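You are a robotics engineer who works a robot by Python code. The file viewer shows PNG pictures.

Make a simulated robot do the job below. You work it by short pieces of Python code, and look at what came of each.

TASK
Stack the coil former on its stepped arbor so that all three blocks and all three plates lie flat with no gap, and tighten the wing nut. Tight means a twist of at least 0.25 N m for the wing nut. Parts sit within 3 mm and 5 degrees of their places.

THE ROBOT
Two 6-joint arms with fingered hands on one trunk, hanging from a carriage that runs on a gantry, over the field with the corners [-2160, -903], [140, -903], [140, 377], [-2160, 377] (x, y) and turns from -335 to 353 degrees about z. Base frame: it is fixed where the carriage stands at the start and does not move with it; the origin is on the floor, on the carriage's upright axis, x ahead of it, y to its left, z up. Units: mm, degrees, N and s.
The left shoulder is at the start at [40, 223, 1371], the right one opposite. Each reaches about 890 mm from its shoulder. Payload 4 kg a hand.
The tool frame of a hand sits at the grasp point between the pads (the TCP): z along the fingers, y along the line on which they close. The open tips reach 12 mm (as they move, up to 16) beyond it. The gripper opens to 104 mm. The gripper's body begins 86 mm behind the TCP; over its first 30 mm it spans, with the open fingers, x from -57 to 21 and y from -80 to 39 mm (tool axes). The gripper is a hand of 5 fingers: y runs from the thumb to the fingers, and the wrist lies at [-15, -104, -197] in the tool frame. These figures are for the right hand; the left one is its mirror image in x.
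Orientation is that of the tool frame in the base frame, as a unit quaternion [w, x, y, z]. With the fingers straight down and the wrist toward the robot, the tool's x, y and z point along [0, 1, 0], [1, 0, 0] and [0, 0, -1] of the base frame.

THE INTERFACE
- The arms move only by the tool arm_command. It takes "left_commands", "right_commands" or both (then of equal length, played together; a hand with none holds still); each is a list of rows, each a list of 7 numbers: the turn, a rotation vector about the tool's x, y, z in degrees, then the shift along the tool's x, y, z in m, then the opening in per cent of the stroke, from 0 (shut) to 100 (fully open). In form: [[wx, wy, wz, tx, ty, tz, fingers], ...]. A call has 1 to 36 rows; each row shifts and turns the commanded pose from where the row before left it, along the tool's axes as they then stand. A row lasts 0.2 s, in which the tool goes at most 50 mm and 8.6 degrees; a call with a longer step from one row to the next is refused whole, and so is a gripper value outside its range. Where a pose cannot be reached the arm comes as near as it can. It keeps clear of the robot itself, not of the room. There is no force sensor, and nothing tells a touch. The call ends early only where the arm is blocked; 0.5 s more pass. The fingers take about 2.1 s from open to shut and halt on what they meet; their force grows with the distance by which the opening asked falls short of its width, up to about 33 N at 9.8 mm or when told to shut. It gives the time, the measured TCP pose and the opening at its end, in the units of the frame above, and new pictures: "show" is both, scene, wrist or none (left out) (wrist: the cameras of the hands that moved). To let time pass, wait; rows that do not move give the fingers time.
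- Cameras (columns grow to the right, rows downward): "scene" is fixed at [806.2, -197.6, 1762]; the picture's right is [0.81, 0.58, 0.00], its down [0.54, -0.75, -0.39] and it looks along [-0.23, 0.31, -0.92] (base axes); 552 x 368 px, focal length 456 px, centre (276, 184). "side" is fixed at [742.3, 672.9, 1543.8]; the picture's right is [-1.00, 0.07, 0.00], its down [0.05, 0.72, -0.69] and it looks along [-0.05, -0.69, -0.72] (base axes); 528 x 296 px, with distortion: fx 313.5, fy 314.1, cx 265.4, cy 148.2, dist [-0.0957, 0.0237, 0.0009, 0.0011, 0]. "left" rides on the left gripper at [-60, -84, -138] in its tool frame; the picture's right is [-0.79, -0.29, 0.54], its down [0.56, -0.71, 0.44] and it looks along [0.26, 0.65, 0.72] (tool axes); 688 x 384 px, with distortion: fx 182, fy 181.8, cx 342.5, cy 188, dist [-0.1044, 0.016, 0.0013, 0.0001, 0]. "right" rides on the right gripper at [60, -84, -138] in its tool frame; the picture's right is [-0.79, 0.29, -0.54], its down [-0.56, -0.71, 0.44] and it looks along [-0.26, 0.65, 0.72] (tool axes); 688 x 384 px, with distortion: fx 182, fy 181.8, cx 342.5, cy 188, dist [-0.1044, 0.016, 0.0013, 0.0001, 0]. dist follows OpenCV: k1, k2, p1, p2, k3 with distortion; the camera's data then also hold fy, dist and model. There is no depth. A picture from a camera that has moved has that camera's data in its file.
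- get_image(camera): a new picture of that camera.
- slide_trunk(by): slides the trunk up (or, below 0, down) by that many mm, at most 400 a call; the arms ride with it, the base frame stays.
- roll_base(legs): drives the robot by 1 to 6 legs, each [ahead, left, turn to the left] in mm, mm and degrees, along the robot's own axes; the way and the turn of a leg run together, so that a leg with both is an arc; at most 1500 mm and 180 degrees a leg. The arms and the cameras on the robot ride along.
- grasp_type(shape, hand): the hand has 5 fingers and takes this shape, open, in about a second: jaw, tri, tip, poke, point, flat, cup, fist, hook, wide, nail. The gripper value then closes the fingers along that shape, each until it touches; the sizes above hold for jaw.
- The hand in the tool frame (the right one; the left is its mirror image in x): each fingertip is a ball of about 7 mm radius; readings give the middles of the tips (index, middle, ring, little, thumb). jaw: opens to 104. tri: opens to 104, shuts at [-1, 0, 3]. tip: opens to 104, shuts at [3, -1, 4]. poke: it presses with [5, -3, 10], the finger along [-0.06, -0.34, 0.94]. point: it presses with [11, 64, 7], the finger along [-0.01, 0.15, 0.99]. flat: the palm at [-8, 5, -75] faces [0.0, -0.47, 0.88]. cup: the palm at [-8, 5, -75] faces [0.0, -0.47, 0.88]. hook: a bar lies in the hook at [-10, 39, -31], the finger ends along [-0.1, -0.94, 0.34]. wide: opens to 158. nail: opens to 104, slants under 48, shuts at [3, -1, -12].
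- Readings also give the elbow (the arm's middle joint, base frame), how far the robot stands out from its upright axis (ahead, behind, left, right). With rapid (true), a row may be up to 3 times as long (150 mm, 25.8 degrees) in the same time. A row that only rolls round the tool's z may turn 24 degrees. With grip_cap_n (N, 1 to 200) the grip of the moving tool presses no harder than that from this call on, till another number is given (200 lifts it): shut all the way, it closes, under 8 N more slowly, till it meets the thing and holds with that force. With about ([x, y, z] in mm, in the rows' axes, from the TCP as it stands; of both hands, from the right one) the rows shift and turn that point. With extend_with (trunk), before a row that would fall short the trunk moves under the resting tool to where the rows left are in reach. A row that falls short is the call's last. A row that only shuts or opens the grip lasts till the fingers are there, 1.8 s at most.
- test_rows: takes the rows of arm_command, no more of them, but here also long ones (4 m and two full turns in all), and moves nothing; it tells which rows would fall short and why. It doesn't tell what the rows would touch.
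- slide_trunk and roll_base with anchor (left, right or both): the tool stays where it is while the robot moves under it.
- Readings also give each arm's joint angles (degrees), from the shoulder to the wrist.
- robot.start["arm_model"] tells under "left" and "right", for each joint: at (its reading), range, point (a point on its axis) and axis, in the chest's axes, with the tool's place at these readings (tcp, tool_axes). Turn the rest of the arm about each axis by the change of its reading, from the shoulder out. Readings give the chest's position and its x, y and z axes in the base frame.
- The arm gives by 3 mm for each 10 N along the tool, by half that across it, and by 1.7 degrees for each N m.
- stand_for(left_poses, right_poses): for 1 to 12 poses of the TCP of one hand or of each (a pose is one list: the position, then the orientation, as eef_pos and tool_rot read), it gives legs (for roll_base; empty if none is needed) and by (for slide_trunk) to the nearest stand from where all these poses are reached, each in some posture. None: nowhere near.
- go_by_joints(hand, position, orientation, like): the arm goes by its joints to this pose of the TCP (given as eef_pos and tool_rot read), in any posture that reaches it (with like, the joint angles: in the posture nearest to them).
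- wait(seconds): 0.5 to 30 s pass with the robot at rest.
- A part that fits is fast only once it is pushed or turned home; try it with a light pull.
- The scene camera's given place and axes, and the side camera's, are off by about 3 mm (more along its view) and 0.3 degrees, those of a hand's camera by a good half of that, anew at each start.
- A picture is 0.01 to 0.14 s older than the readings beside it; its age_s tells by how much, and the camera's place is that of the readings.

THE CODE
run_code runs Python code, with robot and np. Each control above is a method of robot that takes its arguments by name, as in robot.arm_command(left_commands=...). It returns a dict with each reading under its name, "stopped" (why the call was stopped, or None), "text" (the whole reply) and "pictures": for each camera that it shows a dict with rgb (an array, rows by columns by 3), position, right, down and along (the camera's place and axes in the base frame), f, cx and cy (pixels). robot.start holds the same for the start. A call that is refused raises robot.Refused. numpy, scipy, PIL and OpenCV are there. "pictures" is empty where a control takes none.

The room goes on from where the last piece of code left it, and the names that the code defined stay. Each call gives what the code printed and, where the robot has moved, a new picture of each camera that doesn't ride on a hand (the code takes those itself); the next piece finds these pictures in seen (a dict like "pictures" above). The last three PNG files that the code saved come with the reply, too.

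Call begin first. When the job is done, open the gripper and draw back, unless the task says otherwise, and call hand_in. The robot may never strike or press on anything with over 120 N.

Request:
begin()

```text
The code runs in /workdir/runs/start0.
time: 0.0
left_eef_pos: [462.5, 196.1, 1134.3]
left_tool_rot: [0.0, 0.707, 0.707, 0.0]
left_opening: 103.4
left_shape: jaw
left_fingertips: [[-11.9, 57.7, 2.8], [10.5, 59.4, 4.2], [30.5, 58.8, 0.3], [55.5, 55.6, -18.4], [0.5, -58.1, 2.5]]
left_joint angles: [24.0, 17.2, 0.0, 129.9, -161.4, 115.2, -167.9]
left_elbow: [205.5, 324.1, 1083.0]
right_eef_pos: [468.0, -199.8, 1075.8]
right_tool_rot: [-0.001, 0.707, 0.707, 0.0]
right_opening: 103.8
right_shape: jaw
right_fingertips: [[10.8, 58.5, 3.1], [-9.2, 59.0, 4.2], [-30.7, 58.8, -0.4], [-55.0, 54.2, -18.6], [0.7, -58.8, 1.7]]
right_joint angles: [15.5, 16.9, 0.0, 126.6, -163.9, 103.6, -169.8]
right_elbow: [155.2, -322.5, 1061.7]
trunk travel left (down, up): [-544.0, 256.0]
robot x, y, heading: [-3.1, -1.0, -0.2]
stands out: [544.0, 94.0, 388.0, 386.0]
chest position: [0.3, -0.5, 1371.7]
chest axes: [[1.0, 0.0, 0.0], [0.0, 1.0, 0.0], [0.0, 0.0, 1.0]]
at 0 s; pictures: scene, side
```

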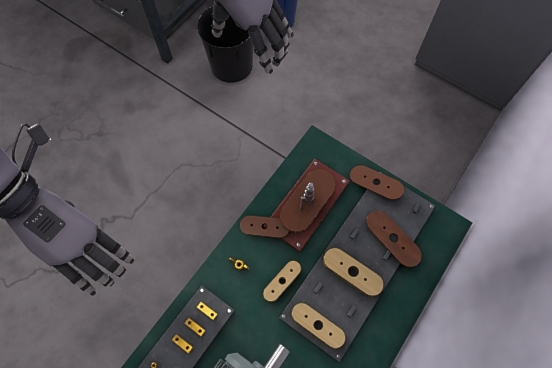

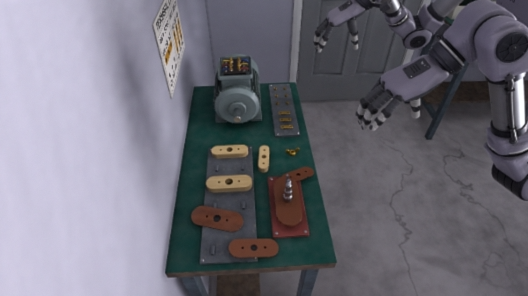

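```python
import cv2, json, os
from PIL import Image
print(robot.start.keys())
for k,v in robot.start.items():
    if k!='pictures': print(k, v)
for k,p in robot.start['pictures'].items():
    print(k,{a:b for a,b in p.items() if a!='rgb'})
def save(name,img,crop=None,s=1):
    if crop is not None:
        x0,y0,x1,y1=crop; img=img[y0:y1,x0:x1]
    if s!=1: img=cv2.resize(img,None,fx=s,fy=s,interpolation=cv2.INTER_CUBIC)
    Image.fromarray(img).save(name)
P=robot.start['pictures']
save('a.png',P['scene']['rgb'],(190,130,450,368),4)
save('b.png',P['side']['rgb'],(160,110,340,280),6)
print(os.listdir('.'))
```

```text
dict_keys(['stopped', 'text', 'time', 'left_eef_pos', 'left_tool_rot', 'left_opening', 'left_shape', 'left_fingertips', 'left_joint angles', 'left_elbow', 'right_eef_pos', 'right_tool_rot', 'right_opening', 'right_shape', 'right_fingertips', 'right_joint angles', 'right_elbow', 'trunk travel left (down, up)', 'robot x, y, heading', 'stands out', 'chest position', 'chest axes', 'pictures', 'arm_model'])
stopped None
text time: 0.0
left_eef_pos: [462.5, 196.1, 1134.3]
left_tool_rot: [0.0, 0.707, 0.707, 0.0]
left_opening: 103.4
left_shape: jaw
left_fingertips: [[-11.9, 57.7, 2.8], [10.5, 59.4, 4.2], [30.5, 58.8, 0.3], [55.5, 55.6, -18.4], [0.5, -58.1, 2.5]]
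left_joint angles: [24.0, 17.2, 0.0, 129.9, -161.4, 115.2, -167.9]
left_elbow: [205.5, 324.1, 1083.0]
right_eef_pos: [468.0, -199.8, 1075.8]
right_tool_rot: [-0.001, 0.707, 0.707, 0.0]
right_opening: 103.8
right_shape: jaw
right_fingertips: [[10.8, 58.5, 3.1], [-9.2, 59.0, 4.2], [-30.7, 58.8, -0.4], [-55.0, 54.2, -18.6], [0.7, -58.8, 1.7]]
right_joint angles: [15.5, 16.9, 0.0, 126.6, -163.9, 103.6, -169.8]
right_elbow: [155.2, -322.5, 1061.7]
trunk travel left (down, up): [-544.0, 256.0]
robot x, y, heading: [-3.1, -1.0, -0.2]
stands out: [544.0, 94.0, 388.0, 386.0]
chest position: [0.3, -0.5, 1371.7]
chest axes: [[1.0, 0.0, 0.0], [0.0, 1.0, 0.0], [0.0, 0.0, 1.0]]
time 0.0
left_eef_pos [462.5, 196.1, 1134.3]
left_tool_rot [0.0, 0.707, 0.707, 0.0]
left_opening 103.4
left_shape jaw
left_fingertips [[-11.9, 57.7, 2.8], [10.5, 59.4, 4.2], [30.5, 58.8, 0.3], [55.5, 55.6, -18.4], [0.5, -58.1, 2.5]]
left_joint angles [24.0, 17.2, 0.0, 129.9, -161.4, 115.2, -167.9]
left_elbow [205.5, 324.1, 1083.0]
right_eef_pos [468.0, -199.8, 1075.8]
right_tool_rot [-0.001, 0.707, 0.707, 0.0]
right_opening 103.8
right_shape jaw
right_fingertips [[10.8, 58.5, 3.1], [-9.2, 59.0, 4.2], [-30.7, 58.8, -0.4], [-55.0, 54.2, -18.6], [0.7, -58.8, 1.7]]
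right_joint angles [15.5, 16.9, 0.0, 126.6, -163.9, 103.6, -169.8]
right_elbow [155.2, -322.5, 1061.7]
trunk travel left (down, up) [-544.0, 256.0]
robot x, y, heading [-3.1, -1.0, -0.2]
stands out [544.0, 94.0, 388.0, 386.0]
chest position [0.3, -0.5, 1371.7]
chest axes [[1.0, 0.0, 0.0], [0.0, 1.0, 0.0], [0.0, 0.0, 1.0]]
arm_model {'left': {'at': [23.98, 17.2, 0.0, 129.9, -161.44, 115.16, -167.89], 'range': [[-66.0, 170.0], [-23.0, 147.0], [0.0, 0.0], [2.0, 144.0], [-164.0, 164.0], [-115.0, 115.0], [-172.0, 172.0]], 'point': [[40.0, 152.4, 0.0], [40.0, 223.0, 0.0], [80.1, 253.5, -90.1], [201.3, 324.7, -288.0], [272.7, 312.9, -214.3], [357.1, 211.8, -39.1], [390.2, 211.8, -83.0]], 'axis': [[0.0, -1.0, 0.0], [0.9137, 0.0, 0.4064], [0.0, 0.0, 0.0], [0.1202, -0.9553, -0.2701], [-0.4519, 0.1897, -0.8717], [0.1675, 0.9778, 0.1259], [-0.601, 0.0, 0.7993]], 'slides': [False, False, False, False, False, False, False], 'tcp': [461.4, 196.8, -236.4], 'tool_axes': [[-0.0002, 1.0, -0.0001], [1.0, 0.0002, -0.0011], [-0.0011, -0.0001, -1.0]]}, 'right': {'at': [15.49, 16.87, 0.0, 126.55, -163.87, 103.63, -169.76], 'range': [[-66.0, 170.0], [-23.0, 147.0], [0.0, 0.0], [2.0, 144.0], [-164.0, 164.0], [-115.0, 115.0], [-172.0, 172.0]], 'point': [[40.0, -152.3, 0.0], [40.0, -223.0, 0.0], [66.4, -252.9, -95.2], [157.1, -322.9, -309.3], [242.2, -312.8, -251.4], [363.9, -215.0, -97.7], [397.0, -215.0, -141.6]], 'axis': [[0.0, -1.0, 0.0], [-0.9637, 0.0, -0.267], [0.0, 0.0, 0.0], [-0.0775, -0.957, 0.2797], [0.622, 0.1728, 0.7637], [-0.142, 0.9841, -0.107], [0.6018, 0.0, -0.7986]], 'slides': [False, False, False, False, False, False, False], 'tcp': [468.3, -200.0, -294.9], 'tool_axes': [[0.0, 1.0, 0.0], [1.0, 0.0, 0.0], [0.0, 0.0, -1.0]]}}
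scene {'position': array([ 806.2, -197.6, 1762. ]), 'right': array([0.811, 0.585, 0.   ]), 'down': array([ 0.5397, -0.7482, -0.386 ]), 'along': array([-0.2258,  0.313 , -0.9225]), 'f': 455.6, 'cx': 276.0, 'cy': 184.0, 'age_s': 0.052}
right {'position': array([ 384.4, -140.3, 1213.4]), 'right': array([ 0.2899, -0.7877,  0.5436]), 'down': array([-0.7054, -0.5597, -0.4348]), 'along': array([ 0.6468, -0.2574, -0.7179]), 'f': 182.0, 'cx': 342.5, 'cy': 188.0, 'fy': 181.8, 'dist': array([-1.044e-01,  1.600e-02,  1.300e-03,  1.000e-04,  0.000e+00]), 'model': 'radial', 'age_s': 0.028}
left {'position': array([ 378.6,  136.8, 1273. ]), 'right': array([-0.2873, -0.789 , -0.5431]), 'down': array([-0.7063,  0.5575, -0.4363]), 'along': array([ 0.647 ,  0.2582, -0.7174]), 'f': 182.0, 'cx': 342.5, 'cy': 188.0, 'fy': 181.8, 'dist': array([-1.044e-01,  1.600e-02,  1.300e-03,  1.000e-04,  0.000e+00]), 'model': 'radial', 'age_s': 0.036}
side {'position': array([ 742.3,  672.9, 1543.8]), 'right': array([-0.9977,  0.0671,  0.    ]), 'down': array([ 0.0482,  0.7174, -0.695 ]), 'along': array([-0.0466, -0.6934, -0.719 ]), 'f': 313.5, 'cx': 265.4, 'cy': 148.2, 'fy': 314.1, 'dist': array([-0.0957,  0.0237,  0.0009,  0.0011,  0.    ]), 'model': 'radial', 'age_s': 0.05}
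['now.json', '.link', '.new', 'a.png', '.mark', '.shown', 'printed.txt', 'pics', 'b.png']
at 0 s; pictures: a.png, b.png
```

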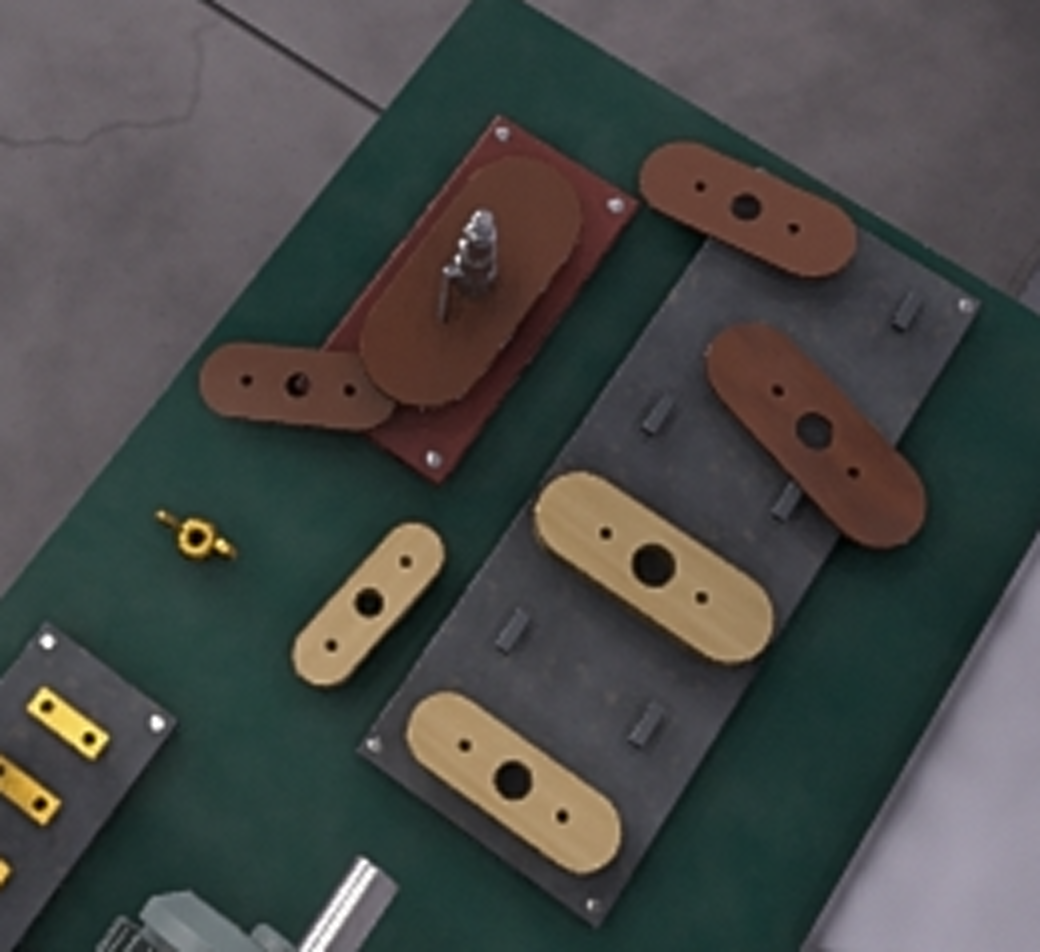

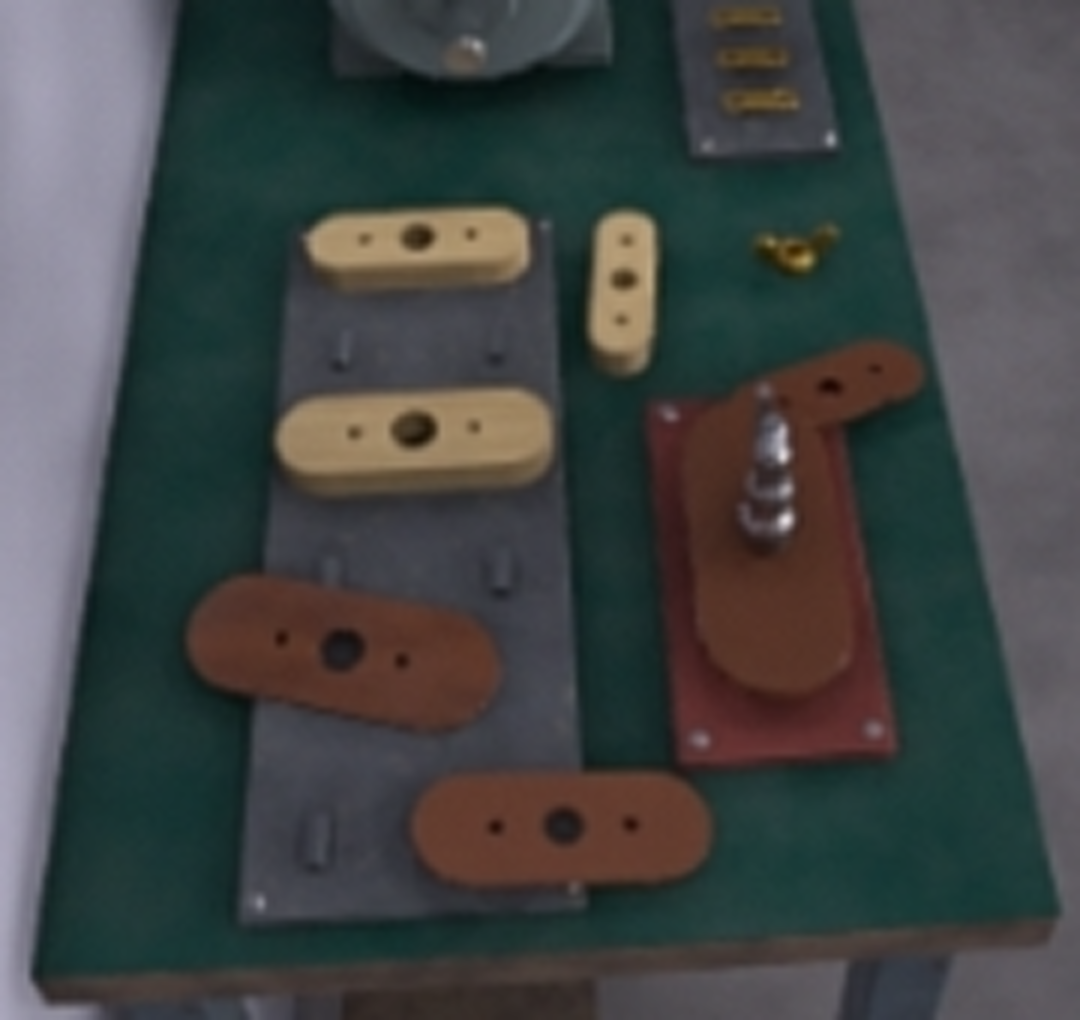

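```python
from scipy.spatial.transform import Rotation as Rot
def camK(p):
    return np.array([[p['f'],0,p['cx']],[0,p.get('fy',p['f']),p['cy']],[0,0,1.]]), np.array(p.get('dist',np.zeros(5)),float)
def camR(p): return np.array([p['right'],p['down'],p['along']],float).T
def ray(p,uv):
    K,d=camK(p)
    n=cv2.undistortPointsIter(np.array(uv,float).reshape(-1,1,2),K,d,None,None,(cv2.TERM_CRITERIA_COUNT|cv2.TERM_CRITERIA_EPS,100,1e-10)).reshape(-1,2)
    v=np.c_[n,np.ones(len(n))]@camR(p).T
    v/=np.linalg.norm(v,axis=1)[:,None]
    return v[0] if np.ndim(uv)==1 else v
def proj(p,X):
    K,d=camK(p)
    Xc=(np.array(X,float).reshape(-1,3)-p['position'])@camR(p)
    uv=cv2.projectPoints(Xc,np.zeros(3),np.zeros(3),K,d)[0].reshape(-1,2)
    return uv[0] if np.ndim(X)==1 else uv
def onz(p,uv,z):
    v=ray(p,uv); t=(z-p['position'][2])/v[...,2]
    return p['position']+v*np.asarray(t)[...,None]
def tri(obs):
    A=np.zeros((3,3));b=np.zeros(3)
    for p,uv in obs:
        v=ray(p,uv);M=np.eye(3)-np.outer(v,v);A+=M;b+=M@p['position']
    X=np.linalg.solve(A,b)
    return X,[np.round(proj(p,X)-uv,1) for p,uv in obs]
np.set_printoptions(precision=2,suppress=True,linewidth=160)
sc=lambda x,y:(190+(x+.5)/4-.5,130+(y+.5)/4-.5)
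sd=lambda x,y:(160+(x+.5)/6-.5,110+(y+.5)/6-.5)
pts={'Bmid':((513,780),(418,236)),'Bmid_a':((465,745),(471,233)),'Bmid_b':((562,816),(364,239)),
'Bbig':((653,565),(414,428)),'Bbig_a':((605,533),(474,427)),'Bbig_b':((702,597),(354,432)),
'Bsm':((369,602),(624,278)),'Bsm_a':((331,645),(626,240)),'Bsm_b':((405,561),(621,320)),
'Pbig':((814,431),(342,649)),'Pbig_a':((777,390),(402,661)),'Pbig_b':((853,472),(282,638)),
'Pmid':((746,206),(563,825)),'Pmid_a':((700,186),(631,824)),'Pmid_b':((793,228),(496,827)),
'Psm':((297,384),(829,386)),'Psm_a':((246,380),(875,369)),'Psm_b':((349,390),(783,402)),
'nut':((196,538),(797,252)),'arbtop':((483,218),(772,425)),'pintop':((451,270),(764,390)),
'scr1':((502,133),(874,730)),'scr2':((615,205),(700,739)),'scr3':((433,458),(668,413)),
'g1':((965,305),(259,902)),'g2':((374,744),(546,226)),'tab':((480,-20),(1060,912))}
for k,(a,b) in pts.items():
    print(k,*tri([(P['scene'],sc(*a)),(P['side'],sd(*b))]))
save('a.png',P['left']['rgb'],None,2)
save('b.png',P['right']['rgb'],None,2)
save('c.png',P['side']['rgb'],(130,0,230,110),8)
```

```text
Bmid [817.98 -69.6  778.81] [array([-1.1, -0.7]), array([-0.8,  0.1])]
Bmid_a [787.96 -69.66 779.03] [array([-1.1, -0.7]), array([-0.8,  0.1])]
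Bmid_b [848.41 -69.63 778.54] [array([-1.1, -0.6]), array([-0.8,  0.1])]
Bbig [817.81  67.73 778.95] [array([-0.9, -0.5]), array([-0.7,  0.1])]
Bbig_a [787.12  67.78 777.25] [array([-0.9, -0.5]), array([-0.7,  0.1])]
Bbig_b [848.53  68.42 779.08] [array([-0.9, -0.4]), array([-0.7,  0.1])]
Bsm [703.33 -37.02 770.6 ] [array([-1. , -0.7]), array([-0.8,  0.1])]
Bsm_a [700.13 -67.51 769.26] [array([-1. , -0.6]), array([-0.7,  0.1])]
Bsm_b [706.54  -7.11 769.45] [array([-0.9, -0.6]), array([-0.7,  0.1])]
Pbig [851.58 188.85 766.1 ] [array([-0.8, -0.4]), array([-0.7,  0.1])]
Pbig_a [822.55 197.4  766.5 ] [array([-0.7, -0.3]), array([-0.6,  0.1])]
Pbig_b [880.95 180.98 765.99] [array([-0.9, -0.4]), array([-0.8,  0.1])]
Pmid [749.68 285.48 765.92] [array([-0.5, -0.3]), array([-0.5,  0.1])]
Pmid_a [719.73 283.76 759.37] [array([-0.6, -0.4]), array([-0.7,  0.1])]
Pmid_b [779.41 287.07 770.93] [array([-0.6, -0.3]), array([-0.6,  0.1])]
Psm [597.58  41.45 762.74] [array([-0.7, -0.5]), array([-0.6,  0.1])]
Psm_a [570.65  27.45 757.73] [array([-0.9, -0.6]), array([-0.8,  0.2])]
Psm_b [624.51  54.67 767.78] [array([-0.8, -0.5]), array([-0.7,  0.1])]
nut [602.66 -62.25 757.58] [array([-1.2, -0.9]), array([-0.9,  0.2])]
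arbtop [645.77 147.99 868.82] [array([-0.5, -0.3]), array([-0.4,  0.1])]
pintop [646.01 117.84 856.86] [array([-0.7, -0.5]), array([-0.7,  0.1])]
scr1 [603.59 244.05 758.23] [array([-0.5, -0.4]), array([-0.6,  0.1])]
scr2 [685.03 243.5  759.26] [array([-0.6, -0.4]), array([-0.6,  0.1])]
scr3 [685.07  51.79 760.15] [array([-0.8, -0.5]), array([-0.7,  0.1])]
g1 [885.02 309.97 757.75] [array([-0.9, -0.4]), array([-0.8,  0.1])]
g2 [746.65 -94.65 755.91] [array([-1.5, -1. ]), array([-1.1,  0.1])]
tab [530.43 332.   743.84] [array([0., 0.]), array([0., 0.])]
at 0 s; pictures: a.png, b.png, c.png
```

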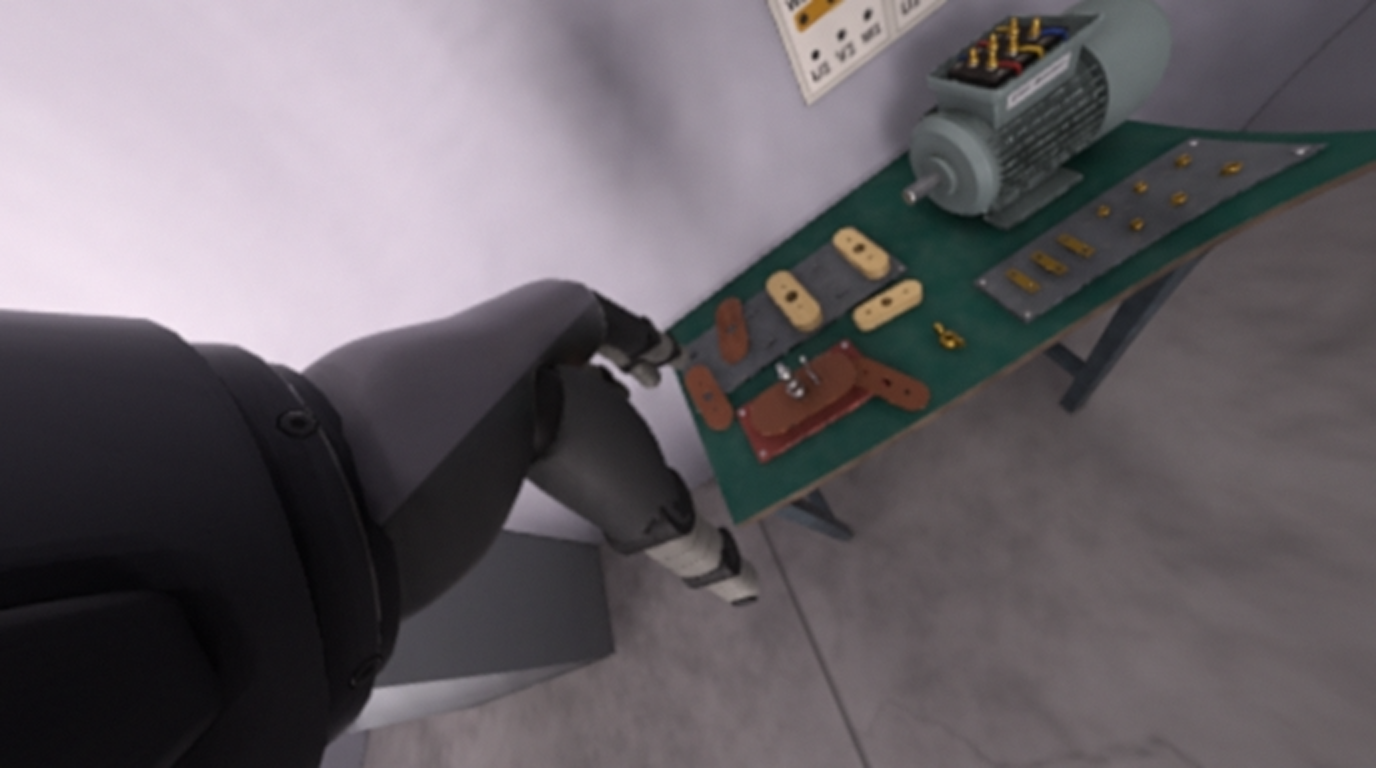

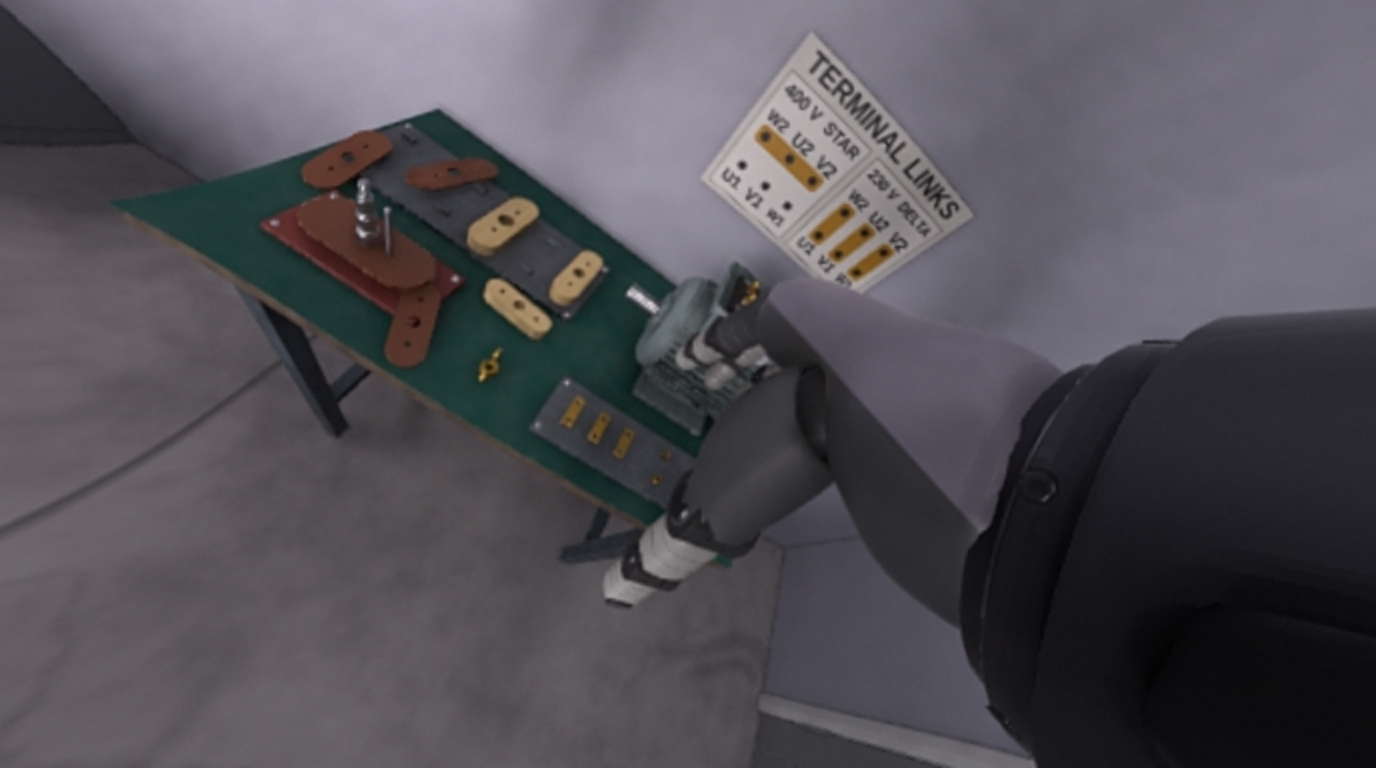

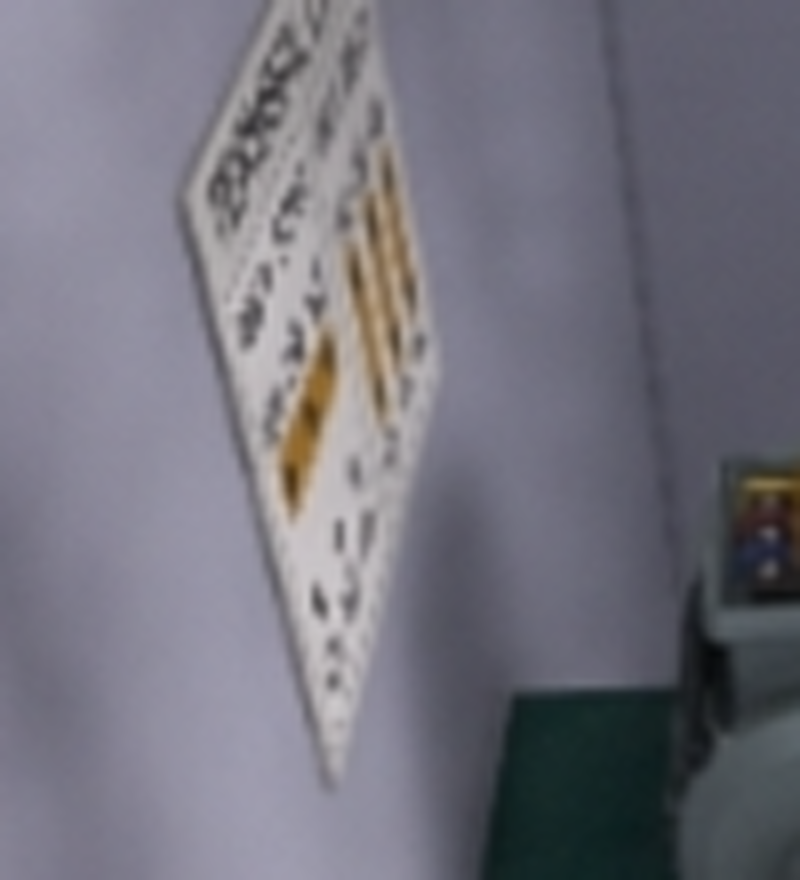

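```python
from scipy.optimize import least_squares
AM=robot.start['arm_model']
S=dict(robot.start)
def q2R(q): return Rot.from_quat([q[1],q[2],q[3],q[0]]).as_matrix()
def R2q(R):
    q=Rot.from_matrix(R).as_quat(); return [float(q[3]),float(q[0]),float(q[1]),float(q[2])]
def rv(v): return Rot.from_rotvec(np.radians(v)).as_matrix()
R0=np.array([[0,1,0],[1,0,0],[0,0,-1.]]).T
def Rd(yaw,pitch=0,roll=0):
    # yaw about base z; pitch about tool x ; roll about tool y
    return rv([0,0,yaw])@R0@rv([pitch,0,0])@rv([0,roll,0])
def fk(h,q,full=False):
    m=AM[h];R=np.eye(3);t=np.zeros(3);pts=[]
    for i in range(7):
        a=np.array(m['axis'][i]);p=np.array(m['point'][i])
        pts.append(R@p+t)
        if np.linalg.norm(a)<.5: continue
        a=a/np.linalg.norm(a)
        Ri=cv2.Rodrigues(a*np.radians(q[i]-m['at'][i]))[0]
        t=t+R@(p-Ri@p);R=R@Ri
    out=(R@np.array(m['tcp'])+t, R@np.array(m['tool_axes']).T)
    return out+(np.array(pts),) if full else out
idx=[0,1,3,4,5,6]
def ik(h,p,R,chest,head=0,q0=None):
    Rc=rv([0,0,head]);pl=Rc.T@(np.array(p)-chest);Rl=Rc.T@R
    def f(x):
        q=np.zeros(7);q[idx]=x
        a,b=fk(h,q)
        return np.r_[a-pl,200*cv2.Rodrigues(b@Rl.T)[0].ravel()]
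    r=least_squares(f,np.array(q0,float)[idx],method='lm')
    q=np.zeros(7);q[idx]=(r.x+180)%360-180
    rg=np.array(AM[h]['range']);mar=np.minimum(q-rg[:,0],rg[:,1]-q)[idx].min()
    return q,np.linalg.norm(r.fun),mar
QA=[24,17,0,100,-161,80,-168];QB=[24,17,0,100,19,-80,12]
for h in ['left','right']:
  for ch in [(130,-50,1300),(130,100,1300),(130,300,1300)]:
    print(h,ch)
    for nm,p,yaw in [('arb',(645,148,880),0),('arb',(645,148,780),0),('Bbig',(818,68,770),-90 if h=='left' else 90),('Bbig',(818,68,770),90 if h=='left' else -90)]:
        q,e,m=ik(h,p,Rd(yaw),np.array(ch),0,QA);print('  ',nm,yaw,q,round(e,1),round(m,1))
```

```text
left (130, -50, 1300)
   arb 0 [   9.     10.76    0.    107.27 -170.33   79.   -176.76] 0.0 -6.3
   arb 0 [   5.19    8.44    0.     92.92 -171.81   61.07 -179.51] 0.0 -7.8
   Bbig -90 [  56.88    3.03    0.      2.58 -135.4    56.55   64.89] 60.7 0.6
   Bbig 90 [ 55.75 -11.56   0.    18.1  138.42  73.26 -70.75] 57.0 11.4
left (130, 100, 1300)
   arb 0 [  7.   -19.93   0.   106.28 162.24  75.42 174.33] 0.0 -2.3
   arb 0 [  5.15 -15.34   0.    91.16 164.84  59.27 179.64] 0.0 -7.6
   Bbig -90 [  56.06   -8.38    0.      3.23 -139.05   47.47   73.33] 73.7 1.2
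   Bbig 90 [ 54.65 -21.77   0.    18.67 135.92  72.5  -63.34] 94.9 1.2
left (130, 300, 1300)
   arb 0 [   9.42  -46.97    0.     83.88  130.42   58.34 -174.75] 0.0 -24.0
   arb 0 [  13.85  -37.33    0.     66.33  132.54   49.19 -161.24] 0.0 -14.3
   Bbig -90 [  53.57  -22.28    0.      4.22 -143.65   32.75   81.96] 127.4 0.7
   Bbig 90 [ 52.52 -32.64   0.    19.02 134.44  65.95 -55.55] 170.9 -9.6
right (130, -50, 1300)
   arb 0 [ -75.39 -126.83    0.     76.54   88.71  -17.76  142.35] 0.0 -103.8
   arb 0 [  21.05  -39.59    0.     53.44  125.16   48.54 -149.58] 0.0 -16.6
   Bbig 90 [  55.18  -14.65    0.      3.64 -141.16   41.22   77.52] 91.6 1.6
   Bbig -90 [ 53.84 -26.83   0.    18.82 135.1   70.29 -59.66] 124.2 -3.8
right (130, 100, 1300)
   arb 0 [  5.97 -36.34   0.    98.77 146.28  66.16 174.33] 0.0 -13.3
   arb 0 [   6.83  -28.11    0.     83.18  149.71   53.87 -176.03] 0.0 -5.1
   Bbig 90 [  56.54   -3.56    0.      2.93 -137.46   51.74   69.87] 65.2 0.9
   Bbig -90 [ 55.2  -17.63   0.    18.43 136.81  73.35 -66.34] 76.4 5.4
right (130, 300, 1300)
   arb 0 [   8.7     1.36    0.    108.25 -178.78   79.95 -179.57] 0.0 -14.8
   arb 0 [   5.11    1.06    0.     93.67 -178.98   61.78 -179.93] 0.0 -15.0
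   Bbig 90 [  56.97   11.62    0.      2.18 -132.94   61.03   58.08] 65.7 0.2
   Bbig -90 [ 56.27  -2.8    0.    17.4  141.47  70.77 -77.11] 41.2 15.4
at 0 s; pictures: none, as the robot has not moved
```

```python
import time
poses=[((645,148,930),0),((645,148,780),0),((818,68,770),-90),((818,68,900),-90),((818,-70,770),-90),((703,-37,760),-6),((851,189,765),-106),((750,285,765),-87),((597,41,760),-63),((603,-62,760),-90)]
t0=time.time()
res=[]
for hd in [-30,-45,-60]:
  for y in [50,150,250]:
    for z in [1150,1250]:
        ch=np.array([135,y,z]);ms=[];ma=[]
        for p,yaw in poses:
            q,e,m=ik('left',p,Rd(yaw),ch,hd,[24,17,0,80,19,-70,12]);ms.append(m if e<1 else -99)
        print(hd,y,z,np.round(ms))
print(time.time()-t0)
```

```text
-30 50 1150 [-12.  12.  21.   8.  25.   4.  13.   0.  12.   9.]
-30 50 1250 [  7.  26.  32.  18.  29.   7. -99.  43.  26.  15.]
-30 150 1150 [ 2.  4. 23.  8. 20. -5. 15. 35.  3. -0.]
-30 150 1250 [  3.   9.  33.  19. -99.  -0. -99.  38.   7.   4.]
-30 250 1150 [-15. -10.  24.  16. -99.  -8.  23.  24. -10.  -7.]
-30 250 1250 [-12.  -3. -99.  24. -99.  -4. -99.  33.  -4.  -3.]
-45 50 1150 [-99. -99.  44.  42.  29.  24. -11. -99.   3.  15.]
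-45 50 1250 [-99.  19.  45.  44.  39.  24.  29.   6.  18.  29.]
-45 150 1150 [-16.  11.  31.  20.  29.  11.  25. -99.  11.  17.]
-45 150 1250 [  6.  25.  40.  29.  37.  14.  30. -12.  25.  20.]
-45 250 1150 [ 0.  9. 28. 14. 29.  5. 21. 33.  8.  8.]
-45 250 1250 [  8.  12.  41.  25. -99.   8.  31.  46.  11.  11.]
-60 50 1150 [-99. -99. -99. -99. -99.   8. -99. -99. -99. -99.]
-60 50 1250 [-99. -99.  31. -99.  59.  32.  34. -99.   6.  21.]
-60 150 1150 [-99. -99. -99. -99.  41.  20. -99. -99.   3.  15.]
-60 150 1250 [-99.  17.  56. -99.  49.  31. -35. -99.  19.  29.]
-60 250 1150 [-20.  12.  47.   2.  36.  22.   1. -99.  13.  25.]
-60 250 1250 [ -3.  26.  51.  46.  47.  22.  46. -99.  27.  29.]
7.652093410491943
at 0 s; pictures: none, as the robot has not moved
```

```python
def upd(r):
    global S
    for k,v in r.items():
        if k not in('pictures',): S[k]=v
    return r
def pose(h='left'): return np.array(S[h+'_eef_pos'],float), q2R(S[h+'_tool_rot'])
def ypr(R):
    z=R[:,2]; y=R[:,1]
    return np.round([np.degrees(np.arctan2(y[1],y[0])),np.degrees(np.arcsin(z[0])),np.degrees(np.arcsin(z[1]))],2)
def st(h='left'):
    p,R=pose(h)
    print('t',S['time'],h,p,'yaw,zx,zy',ypr(R),'open',S[h+'_opening'],'q',S[h+'_joint angles'],'stop',S['stopped'])
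r=upd(robot.roll_base(legs=[[130,190,0],[0,0,-45]]))
print(r['text'])
```

```text
time: 3.7
left_eef_pos: [597.0, 6.8, 1134.5]
left_tool_rot: [-0.001, 0.923, 0.384, 0.0]
left_opening: 103.4
left_shape: jaw
left_fingertips: [[-11.9, 57.7, 2.8], [10.5, 59.4, 4.2], [30.5, 58.8, 0.3], [55.5, 55.6, -18.4], [0.5, -58.1, 2.5]]
left_joint angles: [24.0, 17.1, 0.0, 129.9, -161.6, 115.2, -168.0]
left_elbow: [502.9, 279.5, 1081.2]
right_eef_pos: [321.1, -279.6, 1076.4]
right_tool_rot: [-0.001, 0.923, 0.385, 0.0]
right_opening: 103.8
right_shape: jaw
right_fingertips: [[10.8, 58.5, 3.1], [-9.2, 59.0, 4.2], [-30.7, 58.8, -0.4], [-55.0, 54.2, -18.6], [0.7, -58.8, 1.7]]
right_joint angles: [15.5, 16.9, 0.0, 126.5, -163.8, 103.5, -169.7]
right_elbow: [14.5, -147.9, 1064.0]
trunk travel left (down, up): [-544.0, 256.0]
robot x, y, heading: [132.4, 191.6, -44.7]
stands out: [544.0, 94.0, 388.0, 387.0]
chest position: [129.7, 192.6, 1370.9]
chest axes: [[0.709, -0.7052, 0.0], [0.7052, 0.709, -0.0001], [0.0001, 0.0, 1.0]]
at 4 s; pictures: scene, side
```

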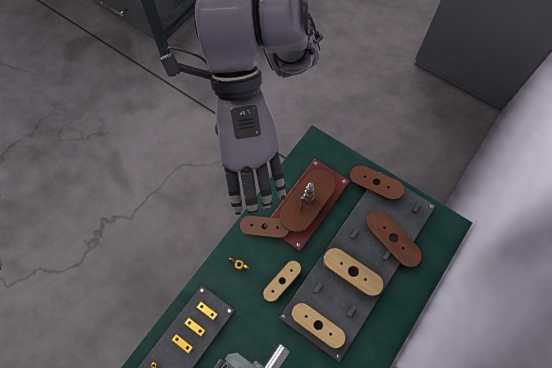

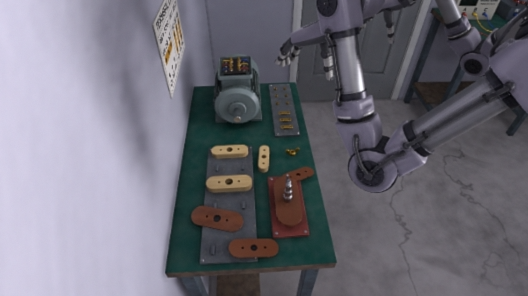

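```python
def chest(): 
    ax=np.array(S['chest axes']); return np.array(S['chest position']), np.degrees(np.arctan2(ax[0,1],ax[0,0]))
ch,hd=chest()
q,e,m=ik('left',(640,0,1050),Rd(-45),ch,hd,[24,17,0,100,19,-80,12]);print(q,e,m)
try:
    r=upd(robot.go_by_joints(hand='left',position=[640,0,1050],orientation=R2q(Rd(-45)),like=[float(x) for x in q]))
    print(r['text'])
except robot.Refused as ex: print('refused',ex)
```

```text
[ 15.61 -12.44   0.   119.85 -11.6  -97.84  -6.32] 2.6812987050722663e-13 10.556947826509088
refused it found no way there; nothing moved
at 4 s; pictures: scene, side
```

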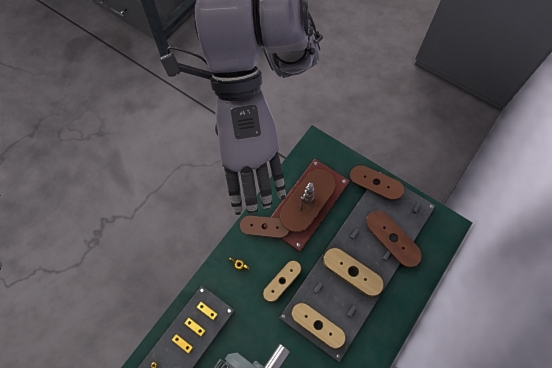

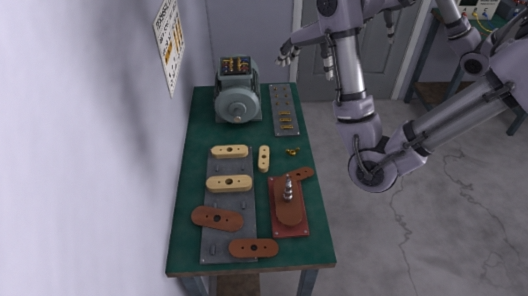

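```python
def fkb(h,q):
    ch,hd=chest();Rc=rv([0,0,hd]);p,R=fk(h,q);return ch+Rc@p,Rc@R
def goq(q,h='left'):
    p,R=fkb(h,q)
    try:
        upd(robot.go_by_joints(hand=h,position=[float(x) for x in p],orientation=R2q(R),like=[float(x) for x in q]));st(h);return True
    except robot.Refused as ex: print('refused',ex);return False
seq=[[10,8,0,105,-155,60,-160],[5,8,0,100,-150,20,-160],[5,8,0,100,25,-20,15],[15,5,0,105,5,-75,0]]
for q in seq: print(fkb('left',q)[0])
for q in seq:
    if not goq(q): break
```

```text
[ 612.34 -124.92 1023.57]
[ 662.31 -136.42 1075.93]
[ 762.69  -56.87 1028.18]
[743.48  -1.81 995.07]
t 5.5 left [ 612.6 -124.8 1023.5] yaw,zx,zy [-34.03  -8.57 -32.2 ] open 103.8 q [9.9, 7.8, 0.0, 105.0, -155.1, 59.7, -160.2] stop None
t 7.0 left [ 663.1 -136.2 1075.7] yaw,zx,zy [-14.23   7.82 -58.52] open 103.8 q [5.0, 8.0, 0.0, 100.1, -149.9, 20.0, -159.9] stop None
t 11.3 left [ 763.6  -56.6 1028.6] yaw,zx,zy [-19.56  12.75 -51.93] open 103.8 q [5.0, 7.9, 0.0, 100.0, 24.8, -20.1, 15.1] stop None
t 13.0 left [744.1  -0.4 995.3] yaw,zx,zy [-46.02   5.91  -5.14] open 103.8 q [15.0, 4.8, 0.0, 105.0, 4.6, -75.0, -0.1] stop None
at 13 s; pictures: scene, side
```

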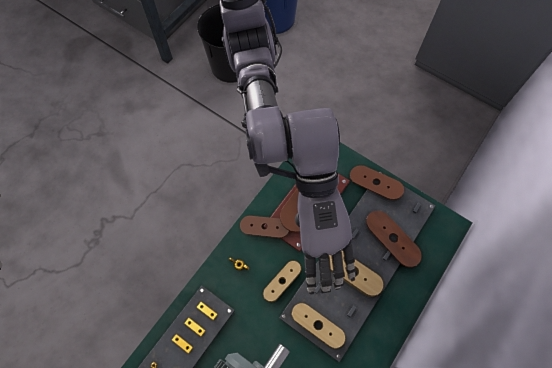

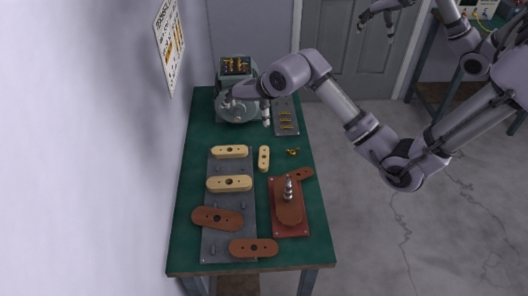

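```python
CMD={'left':None,'right':None}
GRIP={'left':100,'right':100}
def mkrows(p0,R0_,p1,R1,g,step=25,astep=6,n=None):
    d=np.array(p1,float)-p0;w=Rot.from_matrix(R0_.T@R1).as_rotvec()
    if n is None: n=int(max(1,np.ceil(np.linalg.norm(d)/step-1e-6),np.ceil(np.degrees(np.linalg.norm(w))/astep-1e-6)))
    rows=[];R=R0_.copy();dR=Rot.from_rotvec(w/n).as_matrix()
    for i in range(n):
        rows.append([float(x) for x in np.r_[np.degrees(w/n),R.T@d/n/1000,g]]);R=R@dR
    return rows
def move(p=None,R=None,g=None,step=25,astep=6,h='left',test=True,show=None,frm='meas',quiet=False,**kw):
    p0,R0_=pose(h) if (frm=='meas' or CMD[h] is None) else CMD[h]
    p=p0 if p is None else np.array(p,float);R=R0_ if R is None else R
    if g is not None: GRIP[h]=g
    rows=mkrows(p0,R0_,p,R,GRIP[h],step,astep)
    for i in range(0,len(rows),36):
        a={h+'_commands':rows[i:i+36]}
        if show: a['show']=show
        r=upd(robot.arm_command(**a,**kw))
        if r['stopped']: break
    CMD[h]=(p,R)
    if not quiet: st(h)
    return r
PICS={}
def snap(name,cam='left'):
    r=robot.get_image(camera=cam)
    p=r['pictures'][cam]; p['tcp']=pose(cam if cam in('left','right') else 'left'); PICS[name]=p; return p
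def chk(p,R,h='left'):
    ch,hd=chest();q,e,m=ik(h,p,R,ch,hd,S[h+'_joint angles']);return q,round(e,1),round(m,1)
r=upd(robot.slide_trunk(by=-80,anchor='left'));st()
print(S['chest position'])
print(chk((720,60,930),Rd(-45)))
r=move((720,60,930),Rd(-45));print(r['text'])
p=snap('v1');save('a.png',p['rgb'],None,2)
```

```text
t 14.9 left [745.1  -1.1 996.3] yaw,zx,zy [-46.02   5.91  -5.14] open 103.8 q [21.6, 5.6, 0.0, 111.8, 5.4, -88.4, 0.8] stop None
[130.6, 193.0, 1292.6]
(array([ 11.27,  12.14,   0.  , 114.88,  11.04, -88.65,   4.91]), np.float64(0.0), np.float64(26.4))
t 16.2 left [720.   59.8 926.7] yaw,zx,zy [-45.08   0.15  -0.06] open 103.8 q [11.2, 12.1, 0.0, 114.4, 11.0, -87.9, 4.8] stop None
time: 16.2
left_eef_pos: [720.0, 59.8, 926.7]
left_tool_rot: [0.001, 0.924, 0.382, 0.001]
left_opening: 103.8
left_shape: jaw
left_fingertips: [[-11.9, 57.7, 2.8], [10.5, 59.4, 4.2], [30.5, 58.8, 0.3], [55.5, 55.6, -18.4], [0.5, -58.1, 2.5]]
left_joint angles: [11.2, 12.1, 0.0, 114.4, 11.0, -87.9, 4.8]
left_elbow: [434.5, 302.4, 967.5]
right_eef_pos: [322.5, -278.2, 996.3]
right_tool_rot: [-0.001, 0.923, 0.385, 0.0]
right_opening: 103.8
right_shape: jaw
right_fingertips: [[10.8, 58.5, 3.1], [-9.2, 59.0, 4.2], [-30.7, 58.8, -0.4], [-55.0, 54.2, -18.6], [0.7, -58.8, 1.7]]
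right_joint angles: [15.3, 16.8, 0.0, 126.5, -163.9, 103.4, -169.8]
right_elbow: [13.6, -145.3, 982.4]
left joints allow a turn about the tool's z of: [90.0, -100.0]
trunk travel left (down, up): [-464.0, 336.0]
robot x, y, heading: [132.4, 191.6, -44.7]
stands out: [590.0, 94.0, 383.0, 386.0]
chest position: [130.6, 192.9, 1292.6]
chest axes: [[0.7097, -0.7045, 0.0001], [0.7045, 0.7097, 0.0], [0.0, 0.0001, 1.0]]
at 16 s; pictures: scene, side, a.png
```

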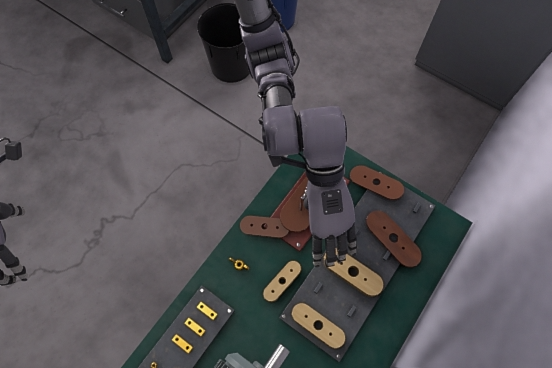

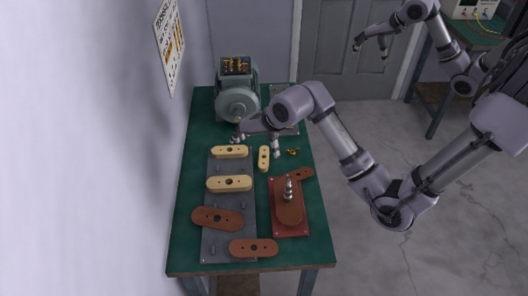

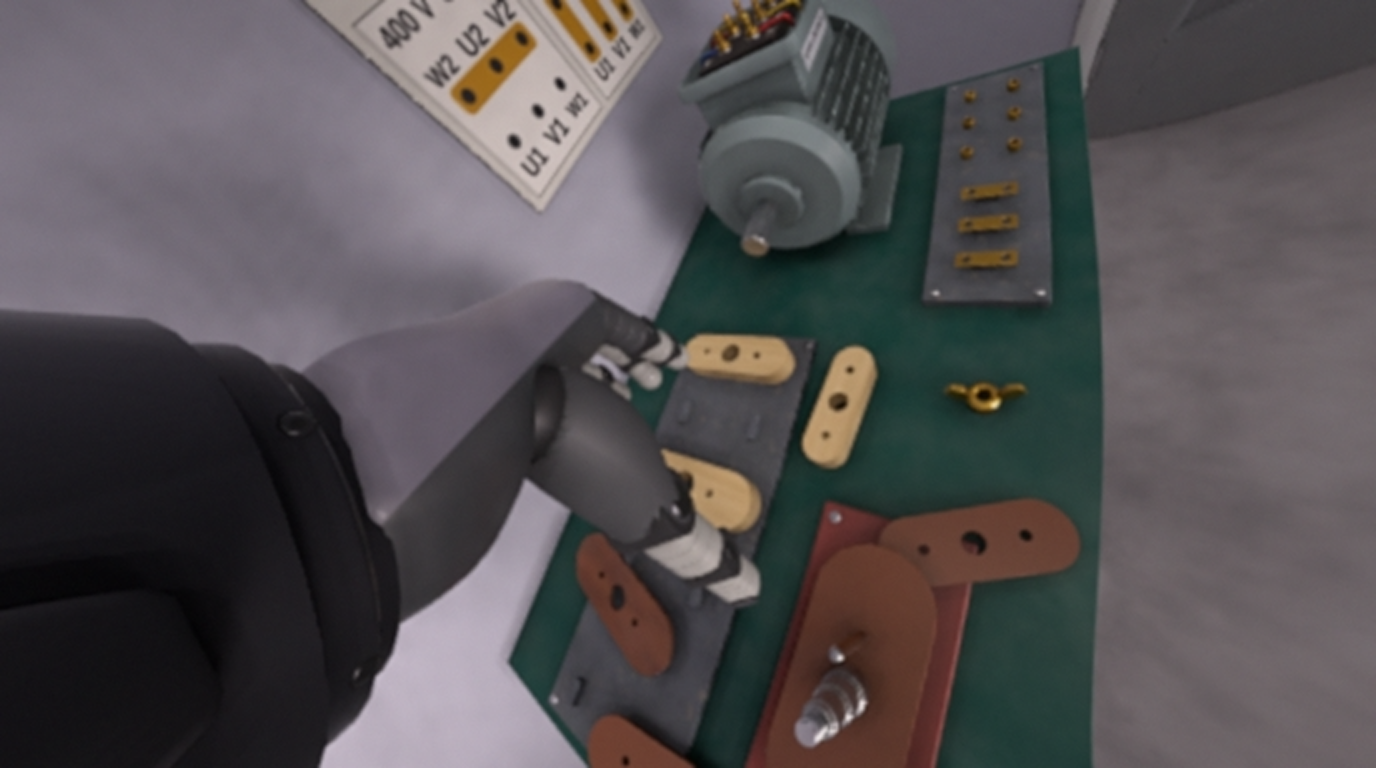

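```python
CMD['left']=None
views={'v2':((700,170,905),0),'v3':((760,120,900),-90),'v4':((860,60,860),-90),'v5':((870,200,860),-90),'v6':((720,0,850),-45)}
for k,(p,y) in views.items(): print(k,chk(p,Rd(y)))
for k in ['v2','v3','v4']:
    p,y=views[k]
    move(p,Rd(y),frm='cmd');snap(k)
save('a.png',PICS['v2']['rgb'],None,2);save('b.png',PICS['v3']['rgb'],None,2);save('c.png',PICS['v4']['rgb'],None,2)
```

```text
v2 (array([ -1.95,  11.64,   0.  , 121.16, -14.93, -93.03,  43.61]), np.float64(0.0), np.float64(22.0))
v3 (array([ 11.13,  38.97,   0.  , 101.35,  62.92, -79.8 , -35.71]), np.float64(0.0), np.float64(35.2))
v4 (array([ 38.32,  25.46,   0.  ,  58.69,  51.36, -79.45, -58.64]), np.float64(0.0), np.float64(35.6))
v5 (array([ 25.12,  42.67,   0.  ,  66.42,  70.63, -78.98, -62.23]), np.float64(0.0), np.float64(36.0))
v6 (array([ 13.6 ,   1.38,   0.  ,  97.31,   1.44, -73.9 ,  -0.02]), np.float64(0.0), np.float64(24.4))
t 18.4 left [698.6 169.2 906.5] yaw,zx,zy [ 0.08  0.16 -0.32] open 103.8 q [-2.0, 11.7, 0.0, 121.5, -14.7, -93.3, 43.8] stop None
t 21.7 left [761.6 120.  904.1] yaw,zx,zy [-90.23  -0.23  -0.23] open 103.8 q [11.4, 39.5, 0.0, 101.4, 63.8, -80.0, -35.7] stop None
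t 23.1 left [858.6  60.5 863.8] yaw,zx,zy [-90.23  -0.23  -0.11] open 103.8 q [38.2, 25.7, 0.0, 59.4, 51.8, -80.2, -58.2] stop None
at 23 s; pictures: scene, side, a.png, b.png, c.png
```

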